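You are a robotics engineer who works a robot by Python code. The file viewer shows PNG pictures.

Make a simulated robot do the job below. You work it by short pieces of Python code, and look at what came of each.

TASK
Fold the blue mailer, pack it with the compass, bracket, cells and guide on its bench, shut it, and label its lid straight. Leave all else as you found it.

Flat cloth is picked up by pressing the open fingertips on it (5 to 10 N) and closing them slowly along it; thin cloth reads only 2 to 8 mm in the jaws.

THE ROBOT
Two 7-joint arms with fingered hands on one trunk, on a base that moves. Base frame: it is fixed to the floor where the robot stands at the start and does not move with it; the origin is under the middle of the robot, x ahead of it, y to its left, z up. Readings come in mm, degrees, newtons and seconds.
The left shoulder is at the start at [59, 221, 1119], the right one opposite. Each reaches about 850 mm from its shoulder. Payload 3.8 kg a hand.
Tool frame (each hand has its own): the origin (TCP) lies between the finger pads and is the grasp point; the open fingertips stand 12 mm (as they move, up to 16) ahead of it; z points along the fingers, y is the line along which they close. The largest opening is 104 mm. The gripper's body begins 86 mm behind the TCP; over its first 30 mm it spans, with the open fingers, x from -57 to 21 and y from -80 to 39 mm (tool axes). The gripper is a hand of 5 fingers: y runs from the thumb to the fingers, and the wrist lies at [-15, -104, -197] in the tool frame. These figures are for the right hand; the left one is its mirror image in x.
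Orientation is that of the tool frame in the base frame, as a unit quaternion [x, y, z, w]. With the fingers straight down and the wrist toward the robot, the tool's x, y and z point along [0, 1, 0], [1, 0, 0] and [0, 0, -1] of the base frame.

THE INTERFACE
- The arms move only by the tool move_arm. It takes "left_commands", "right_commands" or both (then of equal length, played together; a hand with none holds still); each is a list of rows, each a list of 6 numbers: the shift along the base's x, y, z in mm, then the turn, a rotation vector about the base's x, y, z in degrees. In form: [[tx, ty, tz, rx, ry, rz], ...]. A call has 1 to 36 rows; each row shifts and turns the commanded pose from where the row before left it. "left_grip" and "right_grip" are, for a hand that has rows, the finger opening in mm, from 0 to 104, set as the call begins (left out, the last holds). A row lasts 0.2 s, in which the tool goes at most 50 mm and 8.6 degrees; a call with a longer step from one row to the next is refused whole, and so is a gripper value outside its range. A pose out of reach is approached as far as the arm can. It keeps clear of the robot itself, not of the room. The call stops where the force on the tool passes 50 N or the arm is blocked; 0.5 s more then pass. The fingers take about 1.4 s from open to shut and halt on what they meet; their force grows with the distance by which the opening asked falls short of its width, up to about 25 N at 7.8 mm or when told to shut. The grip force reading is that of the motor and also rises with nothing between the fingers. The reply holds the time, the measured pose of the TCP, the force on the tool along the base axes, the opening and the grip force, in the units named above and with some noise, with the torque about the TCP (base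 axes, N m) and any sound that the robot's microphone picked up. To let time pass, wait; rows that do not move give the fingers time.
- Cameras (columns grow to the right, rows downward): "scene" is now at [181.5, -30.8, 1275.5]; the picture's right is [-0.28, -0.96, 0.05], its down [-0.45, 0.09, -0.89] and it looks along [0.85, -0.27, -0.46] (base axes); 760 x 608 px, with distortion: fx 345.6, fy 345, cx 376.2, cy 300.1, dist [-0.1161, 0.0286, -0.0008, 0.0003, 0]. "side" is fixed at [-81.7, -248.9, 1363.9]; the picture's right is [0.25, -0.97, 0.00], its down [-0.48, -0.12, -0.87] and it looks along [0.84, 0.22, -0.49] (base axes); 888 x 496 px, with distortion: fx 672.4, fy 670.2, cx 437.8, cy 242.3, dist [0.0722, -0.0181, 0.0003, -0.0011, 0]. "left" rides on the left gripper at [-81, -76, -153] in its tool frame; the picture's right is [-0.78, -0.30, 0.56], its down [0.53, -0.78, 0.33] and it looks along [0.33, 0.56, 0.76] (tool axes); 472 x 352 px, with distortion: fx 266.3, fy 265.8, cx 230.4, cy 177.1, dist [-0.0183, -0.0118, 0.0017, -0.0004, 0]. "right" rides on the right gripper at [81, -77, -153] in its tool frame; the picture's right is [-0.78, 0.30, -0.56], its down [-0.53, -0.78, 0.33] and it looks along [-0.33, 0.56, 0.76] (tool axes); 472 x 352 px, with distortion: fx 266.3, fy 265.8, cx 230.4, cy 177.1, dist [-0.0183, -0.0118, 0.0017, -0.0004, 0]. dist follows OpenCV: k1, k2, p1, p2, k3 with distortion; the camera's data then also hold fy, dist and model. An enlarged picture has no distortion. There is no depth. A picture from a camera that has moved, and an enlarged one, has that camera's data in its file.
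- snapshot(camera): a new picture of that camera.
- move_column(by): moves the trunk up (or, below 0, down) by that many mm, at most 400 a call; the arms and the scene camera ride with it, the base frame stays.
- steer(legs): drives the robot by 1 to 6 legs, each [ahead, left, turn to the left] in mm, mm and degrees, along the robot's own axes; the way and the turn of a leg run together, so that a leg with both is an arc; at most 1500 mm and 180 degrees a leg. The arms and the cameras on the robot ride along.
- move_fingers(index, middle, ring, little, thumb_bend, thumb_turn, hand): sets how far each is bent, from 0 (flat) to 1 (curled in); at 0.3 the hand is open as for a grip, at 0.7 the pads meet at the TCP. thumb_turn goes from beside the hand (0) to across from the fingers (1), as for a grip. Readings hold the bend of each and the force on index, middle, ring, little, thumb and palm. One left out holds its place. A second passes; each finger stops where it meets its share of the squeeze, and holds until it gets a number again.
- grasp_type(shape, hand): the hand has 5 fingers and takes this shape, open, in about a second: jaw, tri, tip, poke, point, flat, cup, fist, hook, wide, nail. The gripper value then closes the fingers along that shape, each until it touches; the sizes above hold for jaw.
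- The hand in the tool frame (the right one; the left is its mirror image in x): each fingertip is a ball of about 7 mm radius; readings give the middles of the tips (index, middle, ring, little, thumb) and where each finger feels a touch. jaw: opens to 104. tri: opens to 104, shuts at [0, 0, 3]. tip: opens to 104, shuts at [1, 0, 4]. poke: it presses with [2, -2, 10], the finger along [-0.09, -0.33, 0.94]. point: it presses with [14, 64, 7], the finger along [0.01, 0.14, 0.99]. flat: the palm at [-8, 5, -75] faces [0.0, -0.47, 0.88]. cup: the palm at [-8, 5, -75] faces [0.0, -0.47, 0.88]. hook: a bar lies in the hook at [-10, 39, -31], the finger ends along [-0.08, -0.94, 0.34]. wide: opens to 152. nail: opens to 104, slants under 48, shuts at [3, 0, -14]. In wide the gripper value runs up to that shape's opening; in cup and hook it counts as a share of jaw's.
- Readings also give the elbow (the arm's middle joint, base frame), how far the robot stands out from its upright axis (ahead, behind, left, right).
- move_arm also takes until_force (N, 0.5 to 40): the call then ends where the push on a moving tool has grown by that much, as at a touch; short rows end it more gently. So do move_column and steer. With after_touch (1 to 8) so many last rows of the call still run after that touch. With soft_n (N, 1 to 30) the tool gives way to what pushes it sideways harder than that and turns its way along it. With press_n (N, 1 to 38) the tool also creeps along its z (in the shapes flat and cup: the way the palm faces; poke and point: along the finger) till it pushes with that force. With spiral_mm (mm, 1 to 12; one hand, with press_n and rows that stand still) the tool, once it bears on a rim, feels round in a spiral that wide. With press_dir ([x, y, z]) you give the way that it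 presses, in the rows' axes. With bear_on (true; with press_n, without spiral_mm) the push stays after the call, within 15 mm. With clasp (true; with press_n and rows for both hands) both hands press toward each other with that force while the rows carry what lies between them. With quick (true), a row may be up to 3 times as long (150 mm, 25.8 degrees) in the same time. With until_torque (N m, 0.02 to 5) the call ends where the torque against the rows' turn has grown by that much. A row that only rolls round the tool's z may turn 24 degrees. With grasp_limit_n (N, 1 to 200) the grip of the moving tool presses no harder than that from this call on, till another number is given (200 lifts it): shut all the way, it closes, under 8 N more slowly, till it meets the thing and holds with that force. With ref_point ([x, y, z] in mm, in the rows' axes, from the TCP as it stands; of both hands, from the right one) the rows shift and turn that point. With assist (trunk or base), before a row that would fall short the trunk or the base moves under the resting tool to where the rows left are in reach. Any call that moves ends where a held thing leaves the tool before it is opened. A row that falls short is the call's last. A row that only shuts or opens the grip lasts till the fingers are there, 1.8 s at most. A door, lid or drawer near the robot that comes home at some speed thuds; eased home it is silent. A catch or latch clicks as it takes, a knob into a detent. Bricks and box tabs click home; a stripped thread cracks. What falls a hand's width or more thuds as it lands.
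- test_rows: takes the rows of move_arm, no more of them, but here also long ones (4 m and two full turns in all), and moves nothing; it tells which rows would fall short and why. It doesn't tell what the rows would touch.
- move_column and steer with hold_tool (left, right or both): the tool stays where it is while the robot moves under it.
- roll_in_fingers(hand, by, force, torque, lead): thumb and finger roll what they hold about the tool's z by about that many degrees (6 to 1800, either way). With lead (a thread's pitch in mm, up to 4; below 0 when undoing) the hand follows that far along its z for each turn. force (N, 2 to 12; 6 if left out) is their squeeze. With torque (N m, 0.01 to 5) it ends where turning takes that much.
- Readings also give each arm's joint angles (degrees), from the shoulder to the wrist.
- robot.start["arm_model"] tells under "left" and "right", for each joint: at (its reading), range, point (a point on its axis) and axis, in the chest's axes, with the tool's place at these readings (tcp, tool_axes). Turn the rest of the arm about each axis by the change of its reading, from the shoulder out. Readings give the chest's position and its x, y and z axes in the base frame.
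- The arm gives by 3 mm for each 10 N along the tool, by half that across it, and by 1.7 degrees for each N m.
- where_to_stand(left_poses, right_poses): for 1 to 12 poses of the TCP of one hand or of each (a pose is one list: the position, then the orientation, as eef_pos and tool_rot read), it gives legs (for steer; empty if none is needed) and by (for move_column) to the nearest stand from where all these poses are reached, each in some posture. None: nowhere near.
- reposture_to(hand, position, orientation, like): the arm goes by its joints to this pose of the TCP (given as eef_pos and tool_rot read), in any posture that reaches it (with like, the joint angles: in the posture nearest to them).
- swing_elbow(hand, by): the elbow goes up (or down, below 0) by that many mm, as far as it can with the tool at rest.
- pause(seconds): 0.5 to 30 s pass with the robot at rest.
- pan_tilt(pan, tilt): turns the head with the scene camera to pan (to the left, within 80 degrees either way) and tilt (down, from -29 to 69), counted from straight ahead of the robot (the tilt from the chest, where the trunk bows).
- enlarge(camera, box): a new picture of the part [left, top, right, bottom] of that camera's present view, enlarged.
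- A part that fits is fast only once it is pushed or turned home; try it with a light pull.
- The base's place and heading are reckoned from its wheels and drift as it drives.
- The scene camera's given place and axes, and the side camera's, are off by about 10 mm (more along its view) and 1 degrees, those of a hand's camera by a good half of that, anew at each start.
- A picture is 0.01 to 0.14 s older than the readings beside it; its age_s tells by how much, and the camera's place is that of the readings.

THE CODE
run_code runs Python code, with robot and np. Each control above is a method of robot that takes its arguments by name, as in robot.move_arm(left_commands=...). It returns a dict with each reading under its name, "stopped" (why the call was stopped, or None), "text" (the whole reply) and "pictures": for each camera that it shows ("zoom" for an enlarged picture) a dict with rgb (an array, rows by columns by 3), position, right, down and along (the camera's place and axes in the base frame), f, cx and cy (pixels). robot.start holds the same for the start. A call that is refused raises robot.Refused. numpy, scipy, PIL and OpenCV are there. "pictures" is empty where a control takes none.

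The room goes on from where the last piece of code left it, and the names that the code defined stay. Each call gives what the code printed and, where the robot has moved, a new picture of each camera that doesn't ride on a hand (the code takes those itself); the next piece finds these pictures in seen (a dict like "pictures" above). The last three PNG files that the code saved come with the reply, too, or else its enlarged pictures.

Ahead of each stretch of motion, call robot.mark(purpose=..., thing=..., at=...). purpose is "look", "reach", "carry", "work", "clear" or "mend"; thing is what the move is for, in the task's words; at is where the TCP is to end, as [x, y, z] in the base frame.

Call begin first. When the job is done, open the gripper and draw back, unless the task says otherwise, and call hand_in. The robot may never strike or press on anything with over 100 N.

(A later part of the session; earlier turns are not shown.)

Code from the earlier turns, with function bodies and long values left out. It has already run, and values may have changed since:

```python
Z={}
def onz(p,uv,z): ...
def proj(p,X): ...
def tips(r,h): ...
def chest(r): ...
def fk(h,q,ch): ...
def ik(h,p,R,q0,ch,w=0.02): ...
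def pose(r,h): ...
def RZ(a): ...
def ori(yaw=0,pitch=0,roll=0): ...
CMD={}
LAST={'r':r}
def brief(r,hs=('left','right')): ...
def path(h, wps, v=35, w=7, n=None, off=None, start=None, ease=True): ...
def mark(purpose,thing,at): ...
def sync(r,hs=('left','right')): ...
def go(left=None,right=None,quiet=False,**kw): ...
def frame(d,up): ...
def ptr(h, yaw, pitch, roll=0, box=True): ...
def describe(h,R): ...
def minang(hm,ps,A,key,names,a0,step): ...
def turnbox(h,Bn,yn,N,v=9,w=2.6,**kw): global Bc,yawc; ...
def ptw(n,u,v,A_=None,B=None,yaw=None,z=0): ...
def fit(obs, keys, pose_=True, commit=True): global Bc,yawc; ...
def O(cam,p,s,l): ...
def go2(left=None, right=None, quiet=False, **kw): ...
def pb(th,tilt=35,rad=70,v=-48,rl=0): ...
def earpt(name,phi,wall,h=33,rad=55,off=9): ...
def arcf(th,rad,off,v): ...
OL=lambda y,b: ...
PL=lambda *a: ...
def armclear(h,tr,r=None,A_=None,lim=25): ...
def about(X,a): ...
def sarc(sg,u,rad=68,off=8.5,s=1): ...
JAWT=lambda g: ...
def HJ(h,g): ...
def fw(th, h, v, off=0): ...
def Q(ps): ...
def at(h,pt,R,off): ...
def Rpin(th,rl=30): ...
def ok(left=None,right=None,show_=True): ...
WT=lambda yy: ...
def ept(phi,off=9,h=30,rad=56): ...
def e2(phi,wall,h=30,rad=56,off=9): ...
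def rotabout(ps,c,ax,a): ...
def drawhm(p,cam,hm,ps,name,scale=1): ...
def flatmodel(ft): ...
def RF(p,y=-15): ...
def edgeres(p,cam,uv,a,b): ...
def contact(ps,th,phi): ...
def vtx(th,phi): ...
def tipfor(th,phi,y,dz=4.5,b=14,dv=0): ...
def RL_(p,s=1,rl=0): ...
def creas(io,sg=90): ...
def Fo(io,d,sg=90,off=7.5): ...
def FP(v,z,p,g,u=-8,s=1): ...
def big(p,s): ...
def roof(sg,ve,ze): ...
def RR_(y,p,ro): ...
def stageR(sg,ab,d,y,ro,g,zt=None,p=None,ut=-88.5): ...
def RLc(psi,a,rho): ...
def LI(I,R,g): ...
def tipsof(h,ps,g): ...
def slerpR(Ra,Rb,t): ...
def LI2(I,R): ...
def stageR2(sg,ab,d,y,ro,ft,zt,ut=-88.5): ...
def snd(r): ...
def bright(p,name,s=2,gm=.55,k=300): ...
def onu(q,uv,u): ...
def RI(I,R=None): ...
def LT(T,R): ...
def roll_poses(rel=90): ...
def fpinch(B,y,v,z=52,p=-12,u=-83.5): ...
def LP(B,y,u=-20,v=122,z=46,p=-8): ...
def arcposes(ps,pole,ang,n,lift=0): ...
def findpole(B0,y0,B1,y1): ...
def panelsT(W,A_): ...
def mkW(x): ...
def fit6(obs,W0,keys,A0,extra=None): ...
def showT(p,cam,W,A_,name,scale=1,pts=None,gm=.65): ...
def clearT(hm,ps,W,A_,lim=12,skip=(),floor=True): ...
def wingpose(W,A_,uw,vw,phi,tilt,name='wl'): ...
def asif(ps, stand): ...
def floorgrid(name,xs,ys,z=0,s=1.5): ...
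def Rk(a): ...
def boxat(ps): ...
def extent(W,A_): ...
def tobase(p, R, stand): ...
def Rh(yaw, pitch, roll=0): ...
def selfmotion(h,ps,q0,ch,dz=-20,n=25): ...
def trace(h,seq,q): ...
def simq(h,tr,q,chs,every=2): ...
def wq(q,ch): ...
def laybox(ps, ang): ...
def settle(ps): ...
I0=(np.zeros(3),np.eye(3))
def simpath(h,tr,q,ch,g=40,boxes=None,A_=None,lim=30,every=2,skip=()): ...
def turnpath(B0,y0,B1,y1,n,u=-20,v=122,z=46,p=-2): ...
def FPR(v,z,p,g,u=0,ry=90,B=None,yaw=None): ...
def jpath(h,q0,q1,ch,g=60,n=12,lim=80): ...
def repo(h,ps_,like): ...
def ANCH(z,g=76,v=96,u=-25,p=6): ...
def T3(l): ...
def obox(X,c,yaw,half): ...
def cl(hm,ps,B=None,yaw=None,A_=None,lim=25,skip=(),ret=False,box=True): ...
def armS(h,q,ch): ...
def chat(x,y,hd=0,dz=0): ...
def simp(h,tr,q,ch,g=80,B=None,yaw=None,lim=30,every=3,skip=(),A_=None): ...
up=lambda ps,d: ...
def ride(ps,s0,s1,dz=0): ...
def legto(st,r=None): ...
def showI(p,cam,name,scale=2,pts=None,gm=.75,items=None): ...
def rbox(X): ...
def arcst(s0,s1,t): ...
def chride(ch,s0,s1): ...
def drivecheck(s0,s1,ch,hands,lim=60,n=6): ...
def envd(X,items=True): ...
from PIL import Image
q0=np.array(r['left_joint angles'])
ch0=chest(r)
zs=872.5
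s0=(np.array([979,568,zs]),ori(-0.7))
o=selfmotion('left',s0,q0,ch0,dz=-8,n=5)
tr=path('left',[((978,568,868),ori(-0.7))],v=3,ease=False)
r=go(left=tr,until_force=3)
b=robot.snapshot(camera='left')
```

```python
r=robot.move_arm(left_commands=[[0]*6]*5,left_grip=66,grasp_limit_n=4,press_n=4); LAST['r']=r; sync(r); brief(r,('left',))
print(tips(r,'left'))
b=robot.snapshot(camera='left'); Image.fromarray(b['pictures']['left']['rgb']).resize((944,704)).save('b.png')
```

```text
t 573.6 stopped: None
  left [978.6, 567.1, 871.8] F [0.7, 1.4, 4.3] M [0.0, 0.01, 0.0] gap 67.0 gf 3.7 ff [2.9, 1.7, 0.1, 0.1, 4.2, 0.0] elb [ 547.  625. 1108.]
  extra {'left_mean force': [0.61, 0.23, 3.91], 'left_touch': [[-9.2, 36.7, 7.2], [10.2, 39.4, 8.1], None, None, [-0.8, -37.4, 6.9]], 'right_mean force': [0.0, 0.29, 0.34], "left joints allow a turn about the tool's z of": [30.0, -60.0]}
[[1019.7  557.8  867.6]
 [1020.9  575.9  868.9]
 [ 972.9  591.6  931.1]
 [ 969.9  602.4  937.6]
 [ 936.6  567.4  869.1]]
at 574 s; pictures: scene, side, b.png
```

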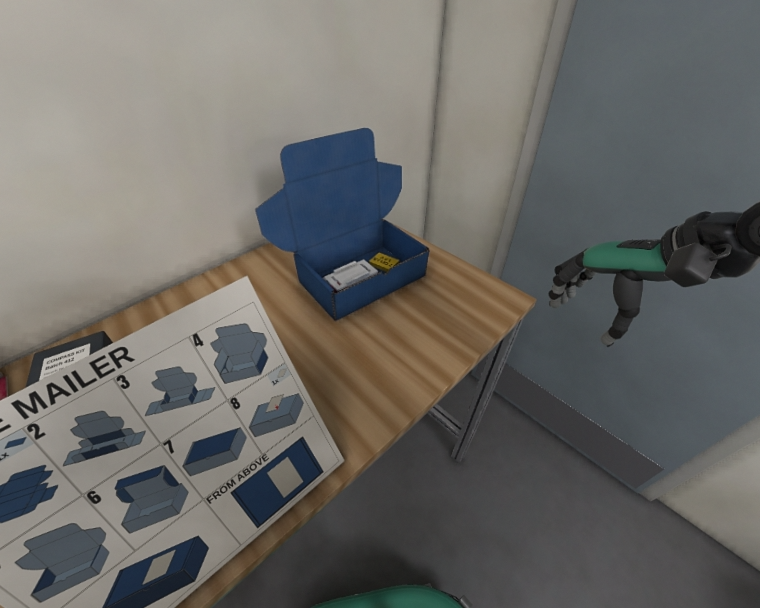

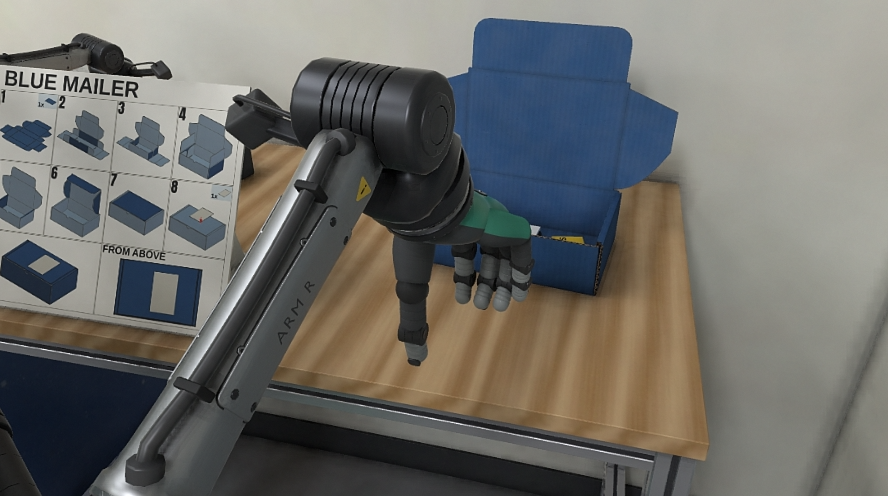

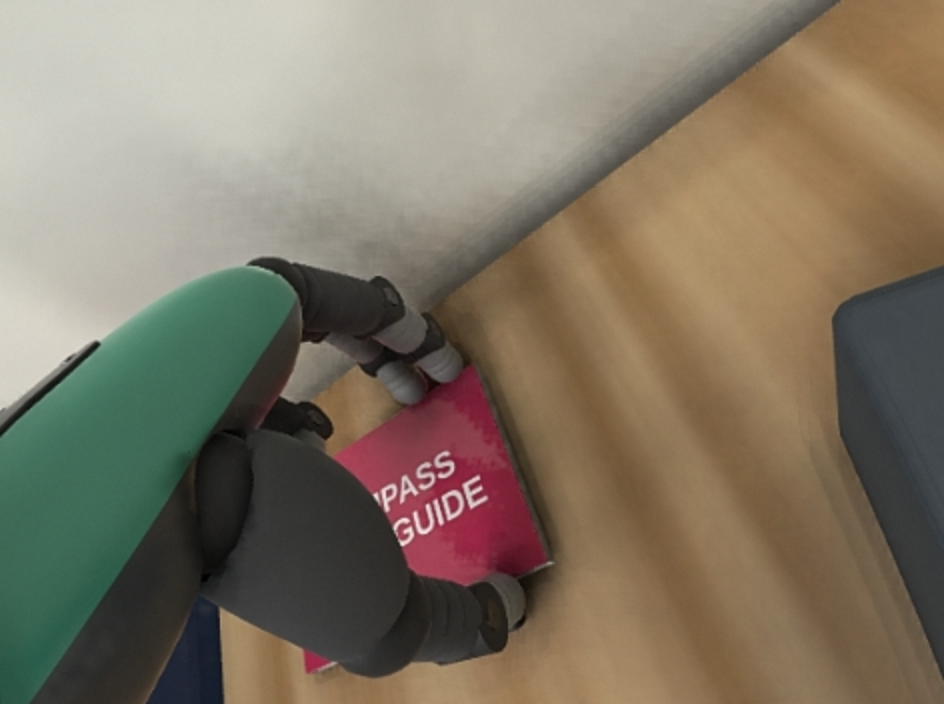

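```python
z_=CMD['left'][0][2]
mark('carry','guide',[765,580,872])
tr=path('left',[((865,574,z_),ori(-13)),((765,580,z_),ori(-35))],v=16,w=4)
if ok(left=tr):
    r=go(left=tr,press_n=3.5)
    print(r['left_joint angles'])
b=robot.snapshot(camera='left'); Image.fromarray(b['pictures']['left']['rgb']).resize((944,704)).save('b.png')
```

```text
15 rows: every row is in reach
t 577.2 stopped: None
  left [764.5, 581.7, 873.7] F [1.1, -0.5, 3.9] M [0.01, -0.01, -0.01] gap 68.2 gf 3.0 ff [1.3, 1.4, 0.0, 0.0, 1.8, 0.0] elb [ 394.  782. 1141.]
  right [319.1, -159.3, 1055.0] F [0.4, 1.0, 0.5] M [0.0, 0.01, 0.03] gap 68.3 gf 0.0 ff [0.0, 0.0, 0.0, 0.1, 0.0, 0.0] elb [ -62.  -64. 1093.]
  extra {'left_touch': [[-8.4, 37.0, 8.0], [9.4, 37.1, 8.0], None, None, [0.0, -37.3, 8.2]], "left joints allow a turn about the tool's z of": [160.0, -170.0]}
[-44.2, 60.8, 34.5, 102.9, 73.5, -42.7, -10.3]
at 577 s; pictures: scene, side, b.png
```

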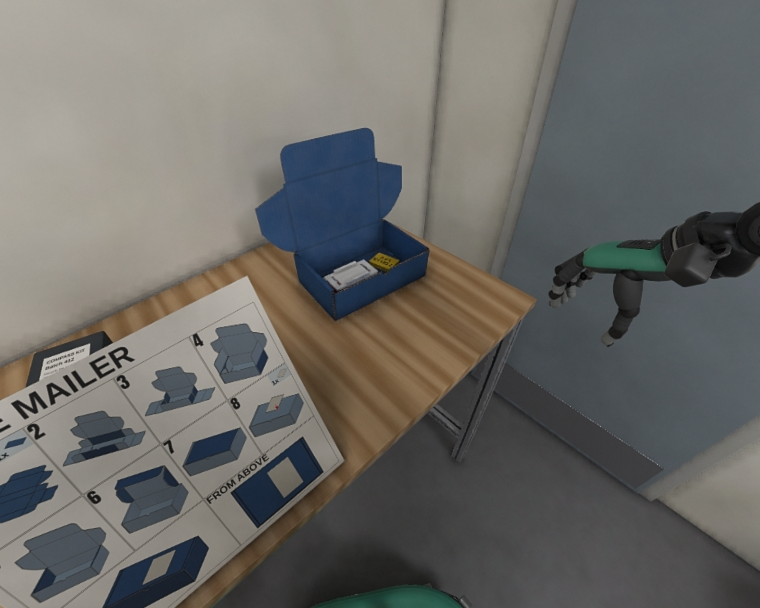

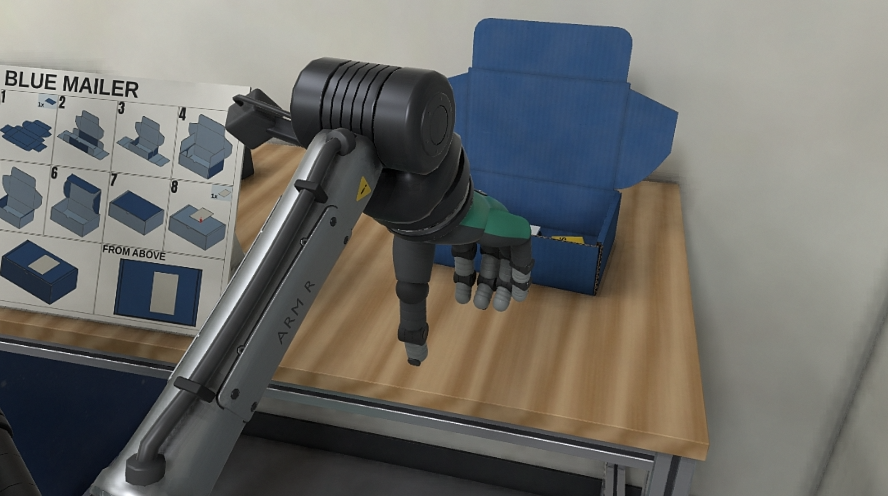

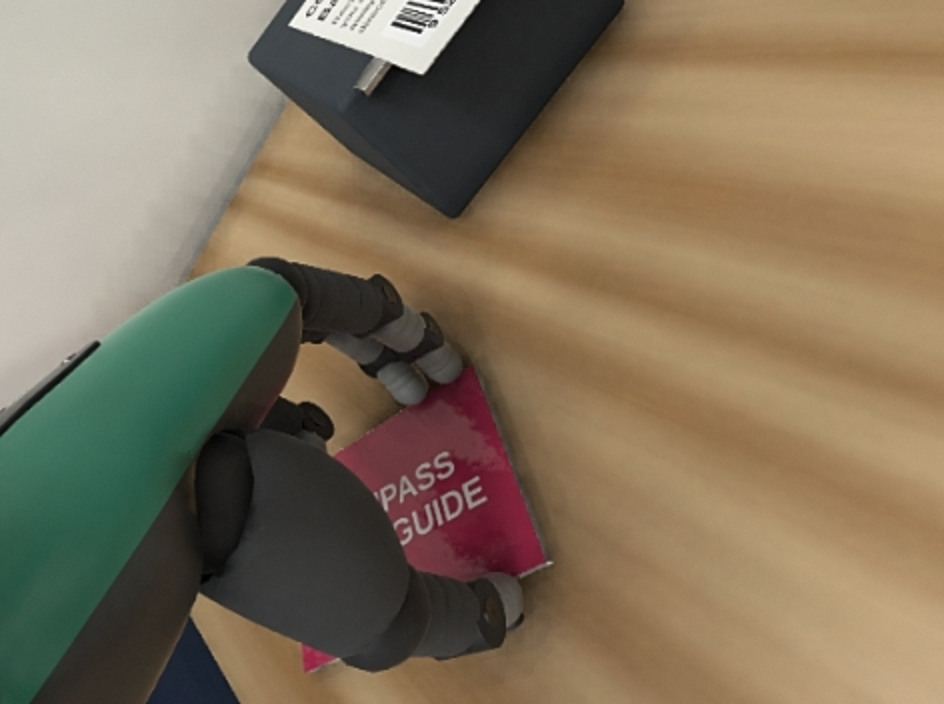

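```python
Z['lab_left']=b['pictures']['left']
leg=legto((65,410,-8)); print(leg)
r=robot.steer(legs=[leg],hold_tool='left'); LAST['r']=r; sync(r); brief(r); print(r['robot x, y, heading'],r['left_joint angles'])
b=robot.snapshot(camera='left'); Image.fromarray(b['pictures']['left']['rgb']).resize((944,704)).save('b.png')
```

```text
[-131.4, 24.2, 23.9]
t 579.1 stopped: None
  left [765.6, 579.5, 871.8] F [0.8, 0.3, 4.1] M [0.01, 0.05, -0.01] gap 66.6 gf 1.4 ff [1.3, 0.1, 0.1, 0.0, 2.5, 0.1] elb [ 415.  798. 1177.]
  right [336.2, -132.9, 1054.1] F [0.3, -0.6, 0.1] M [-0.02, -0.01, -0.03] gap 68.3 gf 0.1 ff [0.1, 0.0, 0.0, 0.0, 0.0, 0.0] elb [ -49.  -65. 1093.]
  extra {'left_touch': [[-8.0, 35.9, 7.6], None, None, None, [0.5, -38.1, 7.6]], 'cut short': 'leg 1'}
[160.6, 357.6, -28.1] [-26.3, 76.5, 9.8, 97.3, 77.4, -35.5, -3.5]
at 579 s; pictures: scene, side, b.png
```

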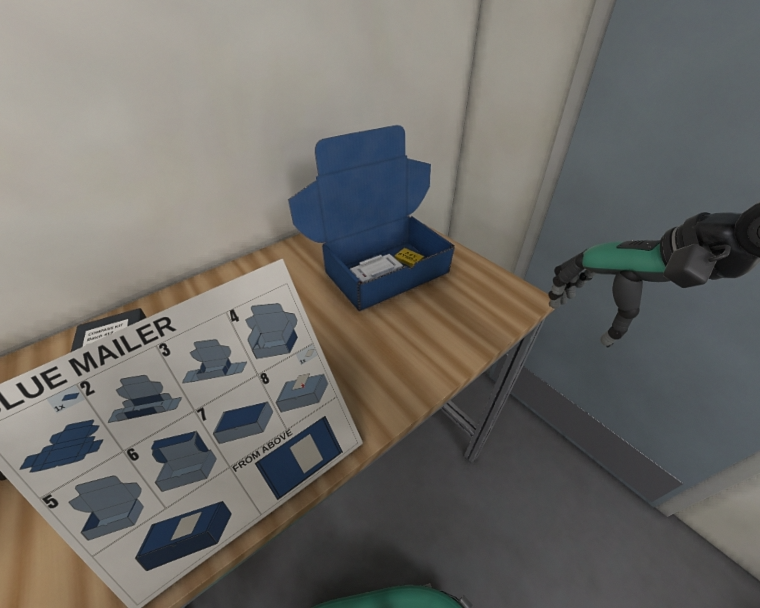

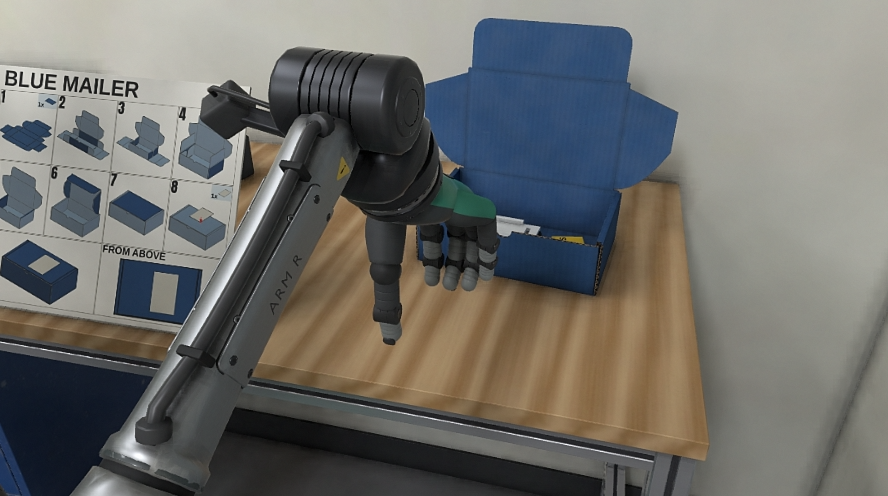

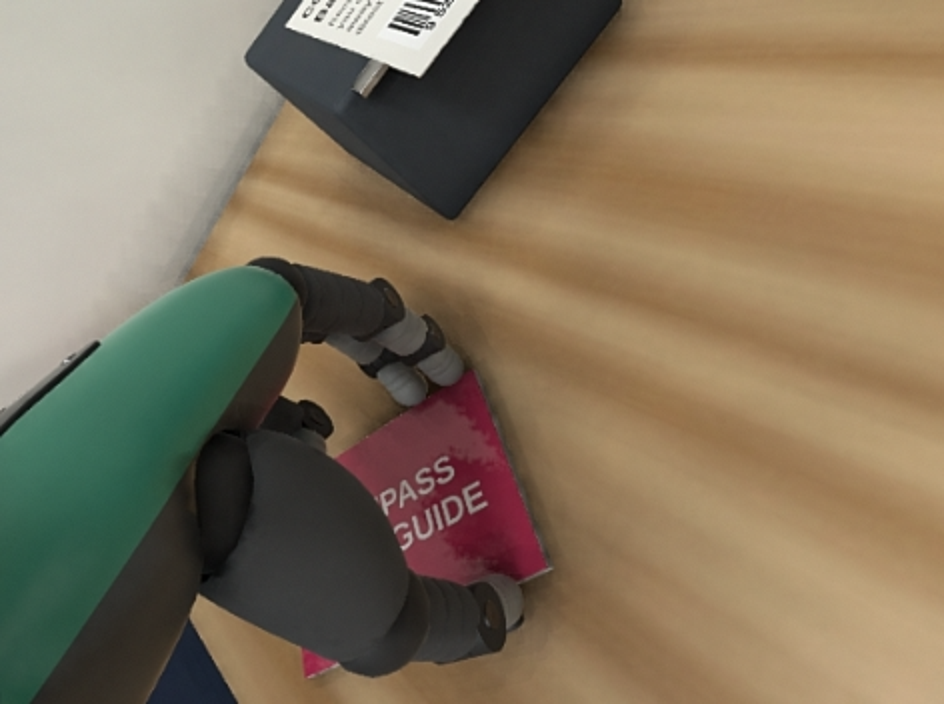

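```python
print(r['text'])
```

```text
clock: 579.1
left_eef_pos: [765.6, 579.5, 871.8]
left_tool_rot: [0.887, 0.461, -0.002, -0.002]
left_ft_force: [0.8, 0.3, 4.1]
left_moment: [0.01, 0.05, -0.01]
left_finger_gap: 66.6
left_grasp_force: 1.4
left_shape: tri
left_bend: [0.44, 0.44, 0.96, 0.97, 0.45, 0.99]
left_finger forces: [1.3, 0.1, 0.1, 0.0, 2.5, 0.1]
left_fingertips: [[-8.6, 40.4, 4.3], [9.6, 41.6, 4.1], [25.2, -6.7, -57.5], [37.3, -7.7, -62.6], [0.0, -42.0, 2.5]]
left_touch: [[-8.0, 35.9, 7.6], -, -, -, [0.5, -38.1, 7.6]]
left_joint angles: [-26.3, 76.5, 9.8, 97.3, 77.4, -35.5, -3.5]
left_elbow: [414.8, 797.5, 1177.1]
right_eef_pos: [336.2, -132.9, 1054.1]
right_tool_rot: [0.767, 0.641, 0.002, -0.005]
right_ft_force: [0.3, -0.6, 0.1]
right_moment: [-0.02, -0.01, -0.03]
right_finger_gap: 68.3
right_grasp_force: 0.1
right_shape: jaw
right_bend: [0.44, 0.44, 0.44, 0.45, 0.44, 0.99]
right_finger forces: [0.1, 0.0, 0.0, 0.0, 0.0, 0.0]
right_fingertips: [[5.9, 40.7, 4.2], [-10.6, 40.7, 3.8], [-28.2, 40.4, -0.2], [-41.4, 42.7, -12.6], [-0.6, -42.1, 3.3]]
right_joint angles: [-11.4, 55.8, 31.3, 129.6, 69.1, -83.7, 2.6]
right_elbow: [-49.0, -65.3, 1093.0]
trunk travel left (down, up): [-321.0, 136.0]
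robot x, y, heading: [160.6, 357.6, -28.1]
stands out: [504.0, 360.0, 566.0, 546.0]
chest position: [148.0, 365.2, 1249.5]
chest axes: [[0.8824, -0.4678, -0.0499], [0.4684, 0.8835, 0.0003], [0.044, -0.0236, 0.9988]]
head pan, tilt: [-10.1, 40.0]
cut short: leg 1
at 579 s; pictures: none, as the robot has not moved
```

```python
q=np.array(r['left_joint angles']); chn=chest(r); sn=tuple(r['robot x, y, heading']); ps=pose(r,'left')
o=selfmotion('left',ps,q,chn,dz=-15,n=7)
for qq in (o[4],o[6]):
    q=qq.copy(); print('---')
    for t in np.linspace(0,1,9):
        s=arcst(sn,(65,410,-8),t); c=ride(chn,sn,s)
        q,ep,er=ik('left',*ps,q,c); print(np.round(s),np.round(q),np.round(fk('left',q,c)[2][3]),cl(armS('left',q,c),I0,lim=70,box=False))
```

```text
[-24.  73.  10.  97.  75. -38.  -5.] [ 409.  795. 1163.] 0.0
[-20.  66.  12.  97.  71. -44.  -7.] [ 397.  789. 1133.] 0.0
[-17.  59.  15.  97.  67. -50. -10.] [ 387.  777. 1103.] 0.0
[-13.  52.  17.  97.  62. -57. -14.] [ 379.  759. 1073.] 0.0
---
[161. 358. -28.] [-17.  59.  15.  97.  67. -50. -10.] [ 387.  777. 1103.] cart:wrist47
[150. 366. -26.] [ -4.  57.   4.  94.  64. -53. -11.] [ 385.  774. 1090.] cart:wrist47
[139. 374. -23.] [  8.  54.  -4.  89.  61. -56. -13.] [ 381.  766. 1076.] cart:elbow38
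[127. 381. -21.] [ 18.  49. -10.  84.  59. -58. -15.] [ 377.  756. 1066.] cart:elbow32
[115. 388. -18.] [ 26.  44. -15.  78.  56. -60. -17.] [ 374.  745. 1061.] cart:fore30
[103. 394. -16.] [ 34.  39. -18.  72.  54. -60. -20.] [ 371.  733. 1061.] cart:fore30
[ 91. 400. -13.] [ 40.  33. -22.  64.  53. -60. -23.] [ 368.  720. 1066.] cart:fore35
[ 78. 405. -11.] [ 47.  28. -24.  55.  52. -59. -27.] [ 365.  705. 1077.] cart:fore45
[ 65. 410.  -8.] [ 54.  21. -26.  44.  51. -57. -31.] [ 363.  688. 1096.] cart:wrist47
---
[161. 358. -28.] [-13.  52.  17.  97.  62. -57. -14.] [ 379.  759. 1073.] cart:elbow37
[150. 366. -26.] [ -2.  51.   9.  94.  60. -58. -14.] [ 378.  758. 1066.] cart:elbow32
[139. 374. -23.] [  8.  48.   1.  89.  58. -60. -16.] [ 376.  752. 1058.] cart:elbow27
[127. 381. -21.] [ 17.  45.  -5.  84.  55. -61. -17.] [ 374.  744. 1052.] cart:fore23
[115. 388. -18.] [ 25.  40. -10.  78.  53. -62. -19.] [ 371.  734. 1050.] cart:fore21
[103. 394. -16.] [ 33.  36. -14.  72.  51. -62. -22.] [ 369.  723. 1053.] cart:fore24
[ 91. 400. -13.] [ 39.  31. -17.  64.  50. -62. -25.] [ 366.  711. 1060.] cart:fore30
[ 78. 405. -11.] [ 46.  26. -20.  55.  49. -61. -28.] [ 364.  698. 1072.] cart:fore43
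[ 65. 410.  -8.] [ 54.  20. -22.  44.  48. -58. -32.] [ 363.  682. 1093.] cart:wrist47
at 579 s; pictures: none, as the robot has not moved
```

```python
r=robot.swing_elbow(hand='left',by=-55); LAST['r']=r; sync(r); brief(r,('left',)); print(r['left_joint angles'])
leg=legto((65,410,-8)); print(leg)
r=robot.steer(legs=[leg],hold_tool='left'); LAST['r']=r; sync(r); brief(r); print(r['robot x, y, heading'],r['left_joint angles'])
b=robot.snapshot(camera='left'); Image.fromarray(b['pictures']['left']['rgb']).resize((944,704)).save('b.png')
```

```text
t 580.2 stopped: None
  left [765.6, 579.4, 872.2] F [-0.1, 1.7, 2.4] M [0.02, 0.01, 0.03] gap 65.8 gf 0.5 ff [0.9, 0.4, 0.1, 0.0, 1.3, 0.0] elb [ 393.  784. 1126.]
  extra {'left_touch': [[-7.9, 36.1, 7.2], [8.6, 35.3, 8.1], None, None, [-0.1, -38.1, 8.3]]}
[-18.8, 63.9, 12.7, 97.3, 69.8, -46.6, -8.5]
[-107.8, 20.4, 20.1]
t 584.2 stopped: None
  left [765.7, 577.9, 874.8] F [-0.2, -0.3, 2.9] M [0.03, 0.05, -0.02] gap 65.3 gf 0.7 ff [0.7, 0.2, 0.1, 0.0, 2.3, 0.0] elb [ 368.  687. 1102.]
  right [399.2, 10.2, 1054.7] F [0.5, -0.1, 0.2] M [0.03, 0.0, 0.02] gap 68.3 gf 0.0 ff [0.0, 0.0, 0.1, 0.0, 0.1, 0.1] elb [  12.  -57. 1094.]
  extra {'left_touch': [[-9.1, 34.8, 8.2], None, None, None, [0.0, -39.1, 9.0]]}
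[62.4, 407.9, -7.9] [55.6, 22.6, -30.7, 43.0, 55.2, -56.2, -30.4]
at 584 s; pictures: scene, side, b.png
```

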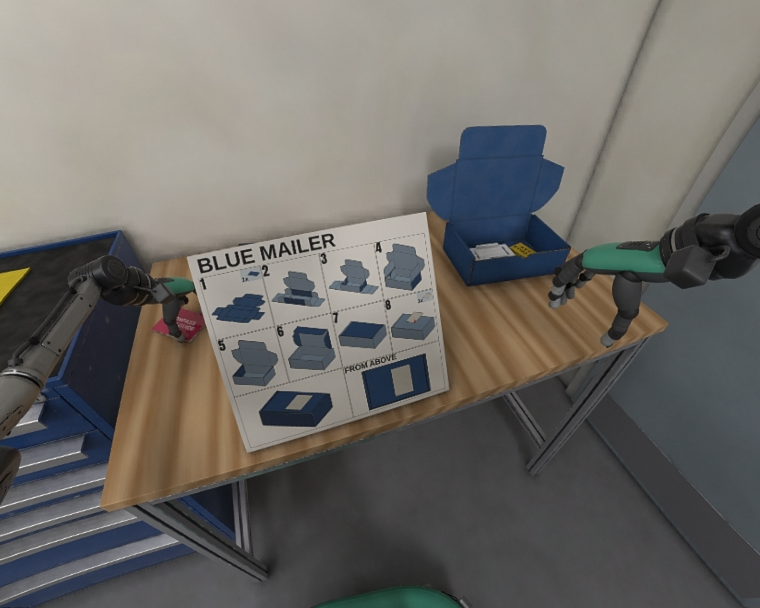

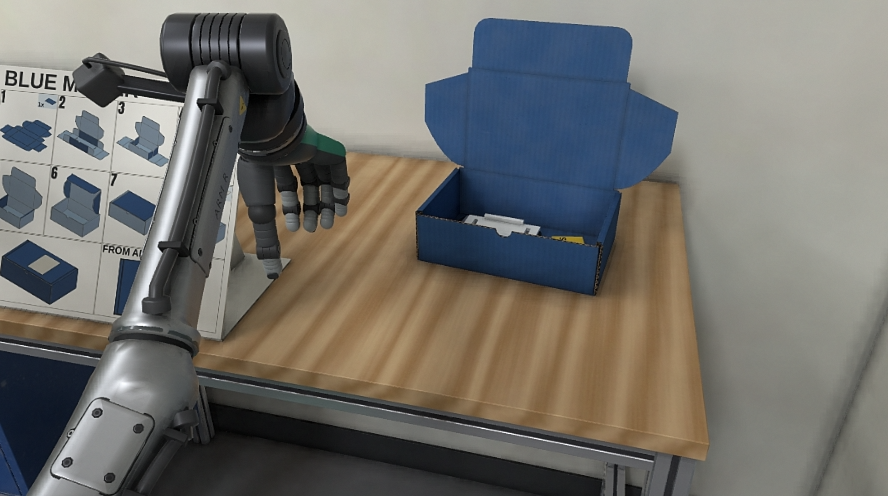

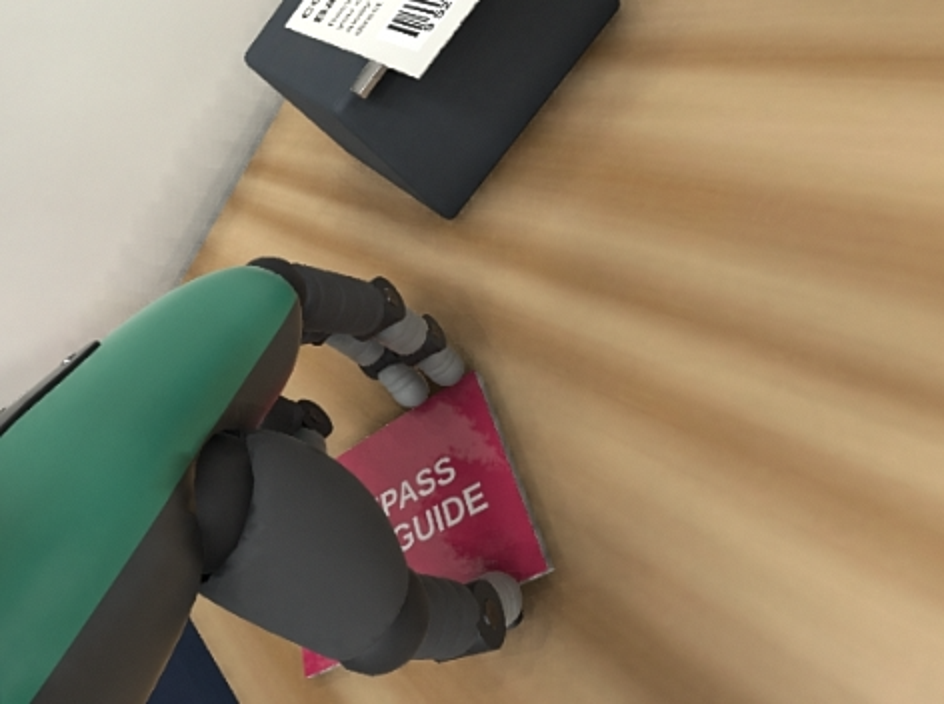

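```python
p=seen['scene']
print('corner',onz(p,(103,506),860.5),'board BL',onz(p,(247,451),862),'edge',onz(p,(250,471),860.5),onz(p,(400,418),860.5),'left edge',onz(p,(130,370),860.5))
print('guide corner',onz(p,(152,329),865))
z_=CMD['left'][0][2]
tr=path('left',[((690,583,z_),ori(-50)),((570,586,z_),ori(-76)),((475,587,z_),ori(-90))],v=16,w=4)
ok(left=tr)
q1=simp('left',tr,np.array(r['left_joint angles']),chest(r),g=70,lim=45,skip=('guide','table'),every=3)
```

```text
corner [413.8 703.5 860.5] board BL [442.1 494.6 862. ] edge [410.3 492.8 860.5] [427.5 250.9 860.5] left edge [661.7 705.7 860.5]
guide corner [758.7 675.8 865. ]
20 rows: every row is in reach
   0 [759. 579. 874.] [ 54.  24. -31.  46.  56. -57. -31.] 0 elb [ 359.  698. 1097.]  | cart:wrist48
   3 [714. 582. 874.] [ 45.  30. -29.  62.  61. -62. -34.] 0 elb [ 329.  734. 1075.] cart:wrist37 | cart:wrist40
   6 [667. 584. 874.] [ 38.  36. -27.  73.  67. -66. -41.] 0 elb [ 301.  763. 1064.] cart:wrist30 | cart:wrist35
   9 [620. 585. 874.] [ 32.  41. -26.  82.  73. -69. -48.] 0 elb [ 277.  786. 1061.] cart:wrist25 | cart:wrist33
   12 [574. 586. 874.] [ 26.  45. -24.  90.  79. -72. -54.] 0 elb [ 254.  807. 1062.] cart:wrist23 | cart:wrist31
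   15 [527. 587. 874.] [ 19.  50. -23.  98.  83. -73. -58.] 0 elb [ 229.  828. 1067.] board:indexP44 cart:wrist22 | cart:wrist31
   18 [482. 587. 874.] [ 12.  54. -20. 106.  86. -72. -61.] 0 elb [ 205.  848. 1077.] board:middleP26 cart:wrist23 | cart:wrist31
   19 [475. 587. 874.] [ 11.  55. -20. 107.  86. -72. -62.] 0 elb [ 202.  851. 1079.] board:middleP25 cart:wrist23 | cart:wrist31
at 584 s; pictures: scene, side
```

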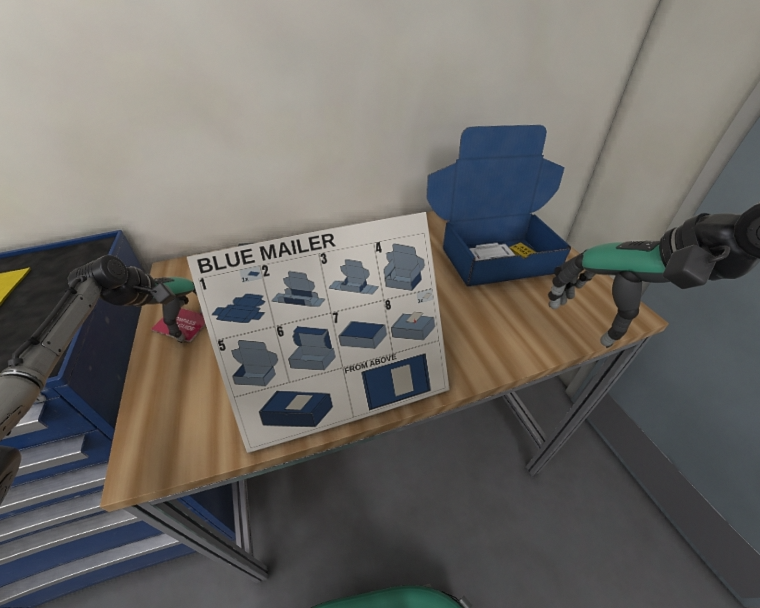

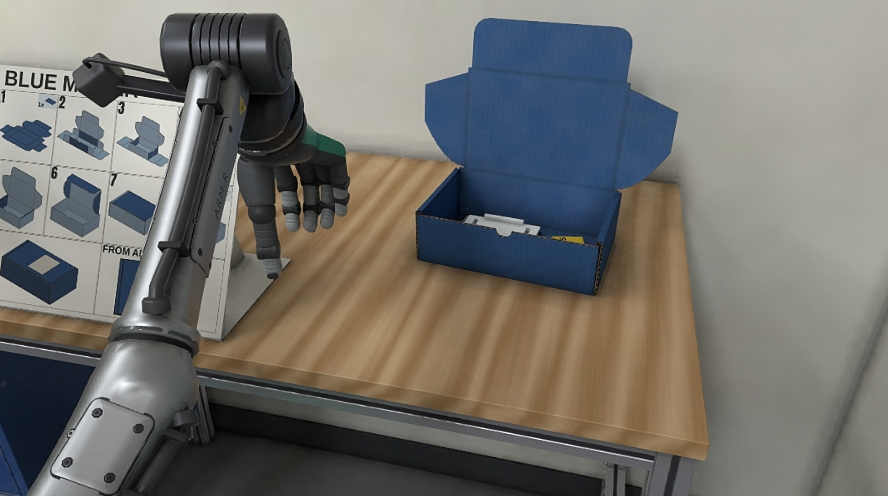

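```python
mark('carry','guide',[475,587,873])
r=go(left=tr,press_n=4.5)
print(r['left_joint angles'])
b=robot.snapshot(camera='left'); Image.fromarray(b['pictures']['left']['rgb']).resize((944,704)).save('b.png')
```

```text
left off by [ 1.9  0.1 -3.8]
t 588.8 stopped: None
  left [477.3, 587.1, 871.5] F [2.6, 0.1, 4.6] M [0.01, 0.0, -0.01] gap 66.3 gf 1.3 ff [1.4, 1.5, 0.0, 0.0, 3.0, 0.0] elb [ 202.  848. 1072.]
  right [399.4, 10.0, 1054.6] F [0.1, 0.0, -0.4] M [-0.02, 0.03, 0.0] gap 68.3 gf 0.0 ff [0.0, 0.1, 0.1, 0.0, 0.0, 0.0] elb [  12.  -57. 1094.]
  extra {'left_touch': [[-9.1, 36.6, 7.0], [11.8, 39.3, 9.4], None, None, [1.0, -38.0, 6.9]], "left joints allow a turn about the tool's z of": [150.0, -180.0]}
[10.4, 54.3, -19.1, 106.9, 85.3, -72.9, -61.9]
at 589 s; pictures: scene, side, b.png
```

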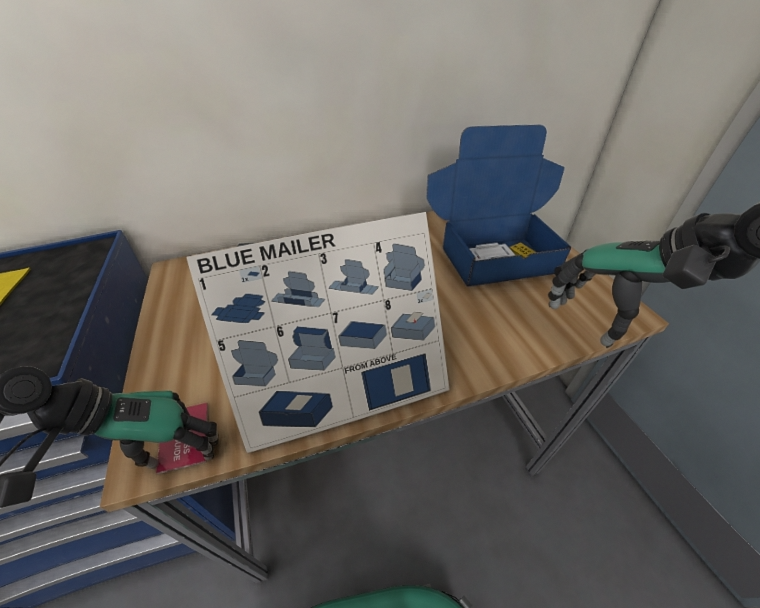

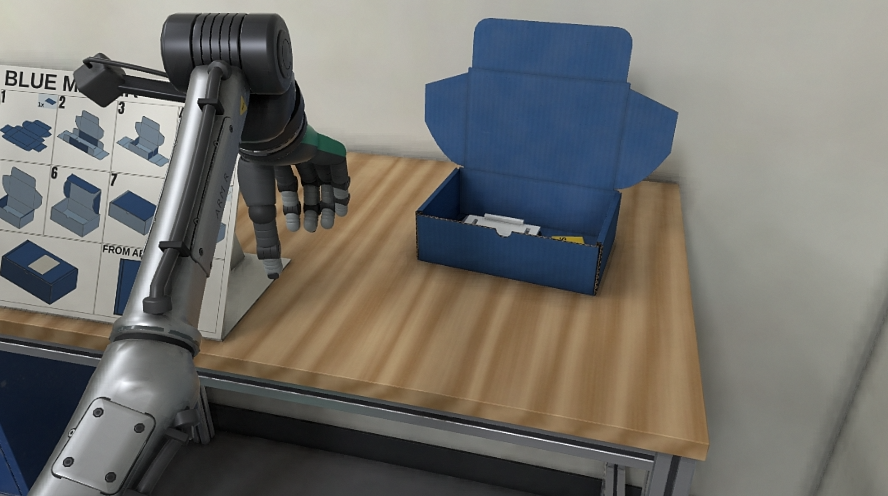

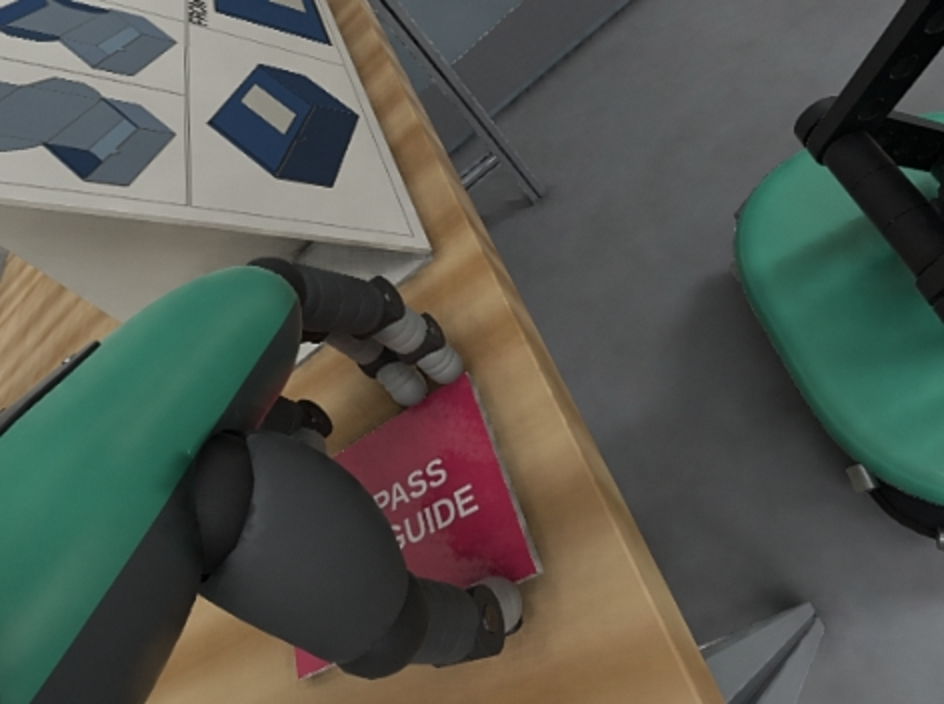

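```python
p=b['pictures']['left']
for nm,uv,z in [('c1',(467,373),865),('c2',(540,572),865),('c3',(299,678),865),('e1',(497,290),860.5),('e2',(590,478),860.5),('e3',(680,675),860.5)]:
    print(nm,onz(p,(uv[0]/2,uv[1]/2),z))
T=tips(r,'left'); print(T)
for t in T[[0,1,4]]: print(np.array(proj(p,t))*2)
z=robot.enlarge(camera='left',box=[170,130,370,352])
Image.fromarray(z['pictures']['zoom']['rgb']).save('z.png'); print(z['pictures']['zoom']['rgb'].shape)
```

```text
c1 [466.  554.7 865. ]
c2 [466.9 631.2 865. ]
c3 [577.4 628.3 865. ]
e1 [442.2 526.1 860.5]
e2 [441.  611.5 860.5]
e3 [441.8 668.4 860.5]
[[469.  545.7 867.2]
 [486.2 546.2 868.5]
 [501.8 592.8 928.4]
 [514.5 594.5 934.2]
 [478.8 630.4 869.5]]
[450.9 357.1]
[416.7 379.8]
[501.1 584.5]
(351, 472, 3)
at 589 s; pictures: z.png
```

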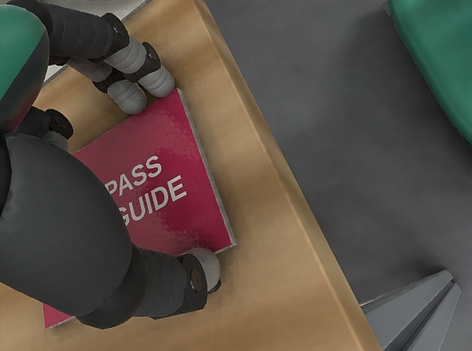

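```python
c=CMD['left']; print(c[0])
mark('carry','guide',[417,587,872])
tr=path('left',[(c[0]+[-60,0,0],ori(-90))],v=7)
r=go(left=tr)
print(tips(r,'left'))
b=robot.snapshot(camera='left'); Image.fromarray(b['pictures']['left']['rgb']).resize((944,704)).save('b.png')
```

```text
[476.9 587.1 870.1]
t 591.4 stopped: None
  left [415.2, 587.3, 870.7] F [0.3, 0.0, 1.6] M [0.01, 0.03, 0.01] gap 59.1 gf 1.2 ff [0.1, 0.5, 0.1, 0.0, 1.0, 0.1] elb [ 162.  874. 1102.]
  right [399.4, 10.1, 1054.7] F [-0.8, 0.0, -1.0] M [-0.01, -0.02, -0.03] gap 68.3 gf 0.1 ff [0.0, 0.0, 0.1, 0.0, 0.0, 0.0] elb [  12.  -57. 1094.]
  extra {'left_touch': [None, [10.2, 33.1, 7.8], None, None, [3.9, -39.1, 10.1]], "left joints allow a turn about the tool's z of": [160.0, -160.0]}
[[406.4 551.2 867. ]
 [424.1 549.7 866.7]
 [440.9 594.4 929.3]
 [451.5 595.4 935.4]
 [414.3 624.4 867.7]]
at 591 s; pictures: scene, side, b.png
```

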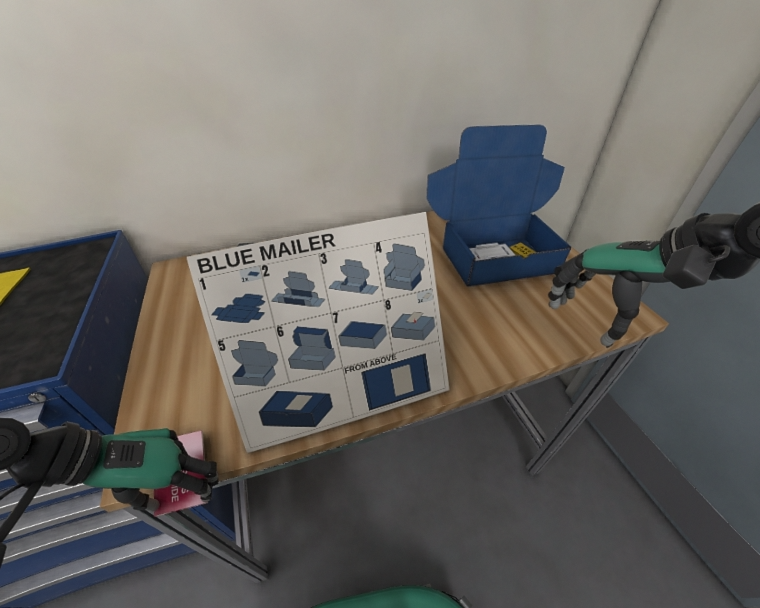

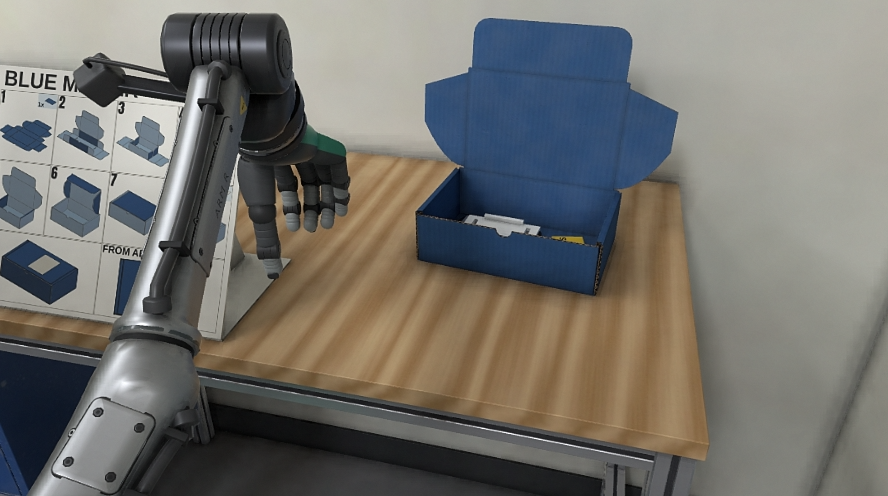

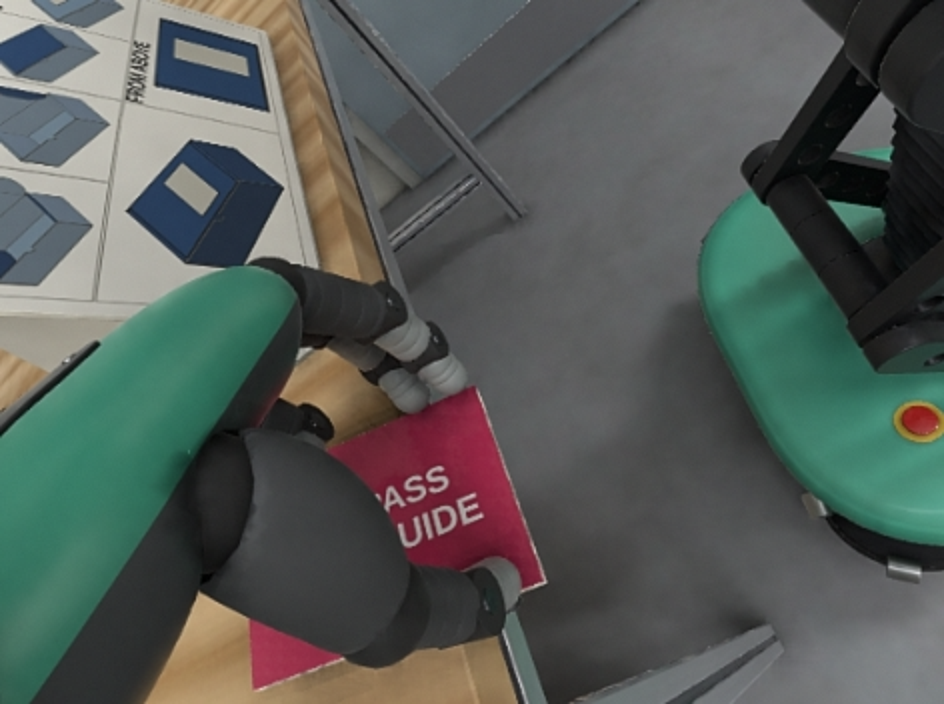

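```python
from scipy.optimize import least_squares
p_prev=p; p=b['pictures']['left']
off=np.array([8,-8])
def gfit(p,uvs,L=None,W=None,flat=False):
    def f(x):
        cx,cy,yw,tl,L_,W_=x
        L_=L or L_; W_=W or W_
        if flat: tl=0
        loc=np.array([[-L_/2,-W_/2,0],[-L_/2,W_/2,0],[L_/2,W_/2,0]])@RZ(yw).T+[cx,cy,0]
        X=np.c_[loc[:,0],loc[:,1],865+np.tan(np.radians(tl))*(loc[:,0]-437.5)]
        return np.r_[np.concatenate([np.array(proj(p,P))*2-(np.array(u)+off) for P,u in zip(X,uvs)]),1e-3*(x[3:]-[0,105,74])]
    s=least_squares(f,[480,587,0,0,105,74]); return s.x,np.abs(s.fun).max()
x0,e=gfit(p_prev,[(467,373),(540,572),(299,678)],flat=True); print(x0,e)
print(gfit(p,[(475,386),(545,582),(254,690)],L=x0[4],W=x0[5]))
for uv in [(465,645),(475,700),(335,225)]: print(onz(p,(np.array(uv)+off)/2,860.5))
for uv in [(497,290),(590,478),(680,675)]: print(onz(p_prev,(np.array(uv)+off)/2,860.5))
z=robot.enlarge(camera='scene',box=[90,400,270,540])
Image.fromarray(z['pictures']['zoom']['rgb']).save('z.png')
```

```text
[517.  590.4  -1.6   0.  109.   76.3] 0.39807289726411454
(array([457.5, 592.2,  -2. ,  12.3, 105. ,  74. ]), np.float64(1.6265636894951854))
[437.1 639.5 860.5]
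[439.1 654.9 860.5]
[443.4 418.2 860.5]
[437.7 525.2 860.5]
[437.5 610.5 860.5]
[438.9 667.4 860.5]
at 591 s; pictures: z.png
```

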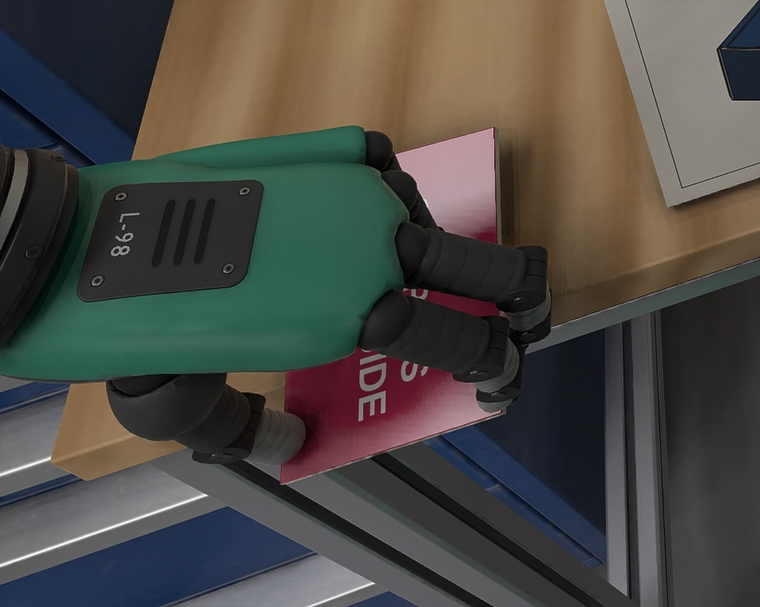

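```python
mark('reach','guide',[420,589,866.5])
c=CMD['left']
r=go(left=[c]*4,left_grip=88,quiet=True)
tr=path('left',[((420,590,866.3),ori(-91))],v=2,n=4)
r=go(left=tr+[tr[-1]])
print(tips(r,'left'))
b=robot.snapshot(camera='left'); Image.fromarray(b['pictures']['left']['rgb']).resize((944,704)).save('b.png')
z=robot.enlarge(camera='scene',box=[90,400,270,540])
Image.fromarray(z['pictures']['zoom']['rgb']).save('z.png')
```

```text
t 594.3 stopped: None
  left [418.6, 590.3, 865.6] F [-0.1, 0.1, 1.2] M [0.02, -0.03, -0.02] gap 88.6 gf 0.2 ff [0.0, 0.1, 0.0, 0.0, 0.0, 0.0] elb [ 165.  874. 1096.]
  right [399.5, 10.2, 1054.6] F [-0.1, 0.5, 0.9] M [-0.04, 0.02, 0.01] gap 68.3 gf 0.1 ff [0.0, 0.1, 0.0, 0.1, 0.1, 0.0] elb [  12.  -57. 1094.]
  extra {"left joints allow a turn about the tool's z of": [160.0, -170.0]}
[[408.2 539.6 862.1]
 [426.8 539.7 861.6]
 [443.1 597.  920.3]
 [456.1 599.  926.6]
 [419.7 643.2 861.9]]
at 594 s; pictures: scene, side, b.png, z.png
```

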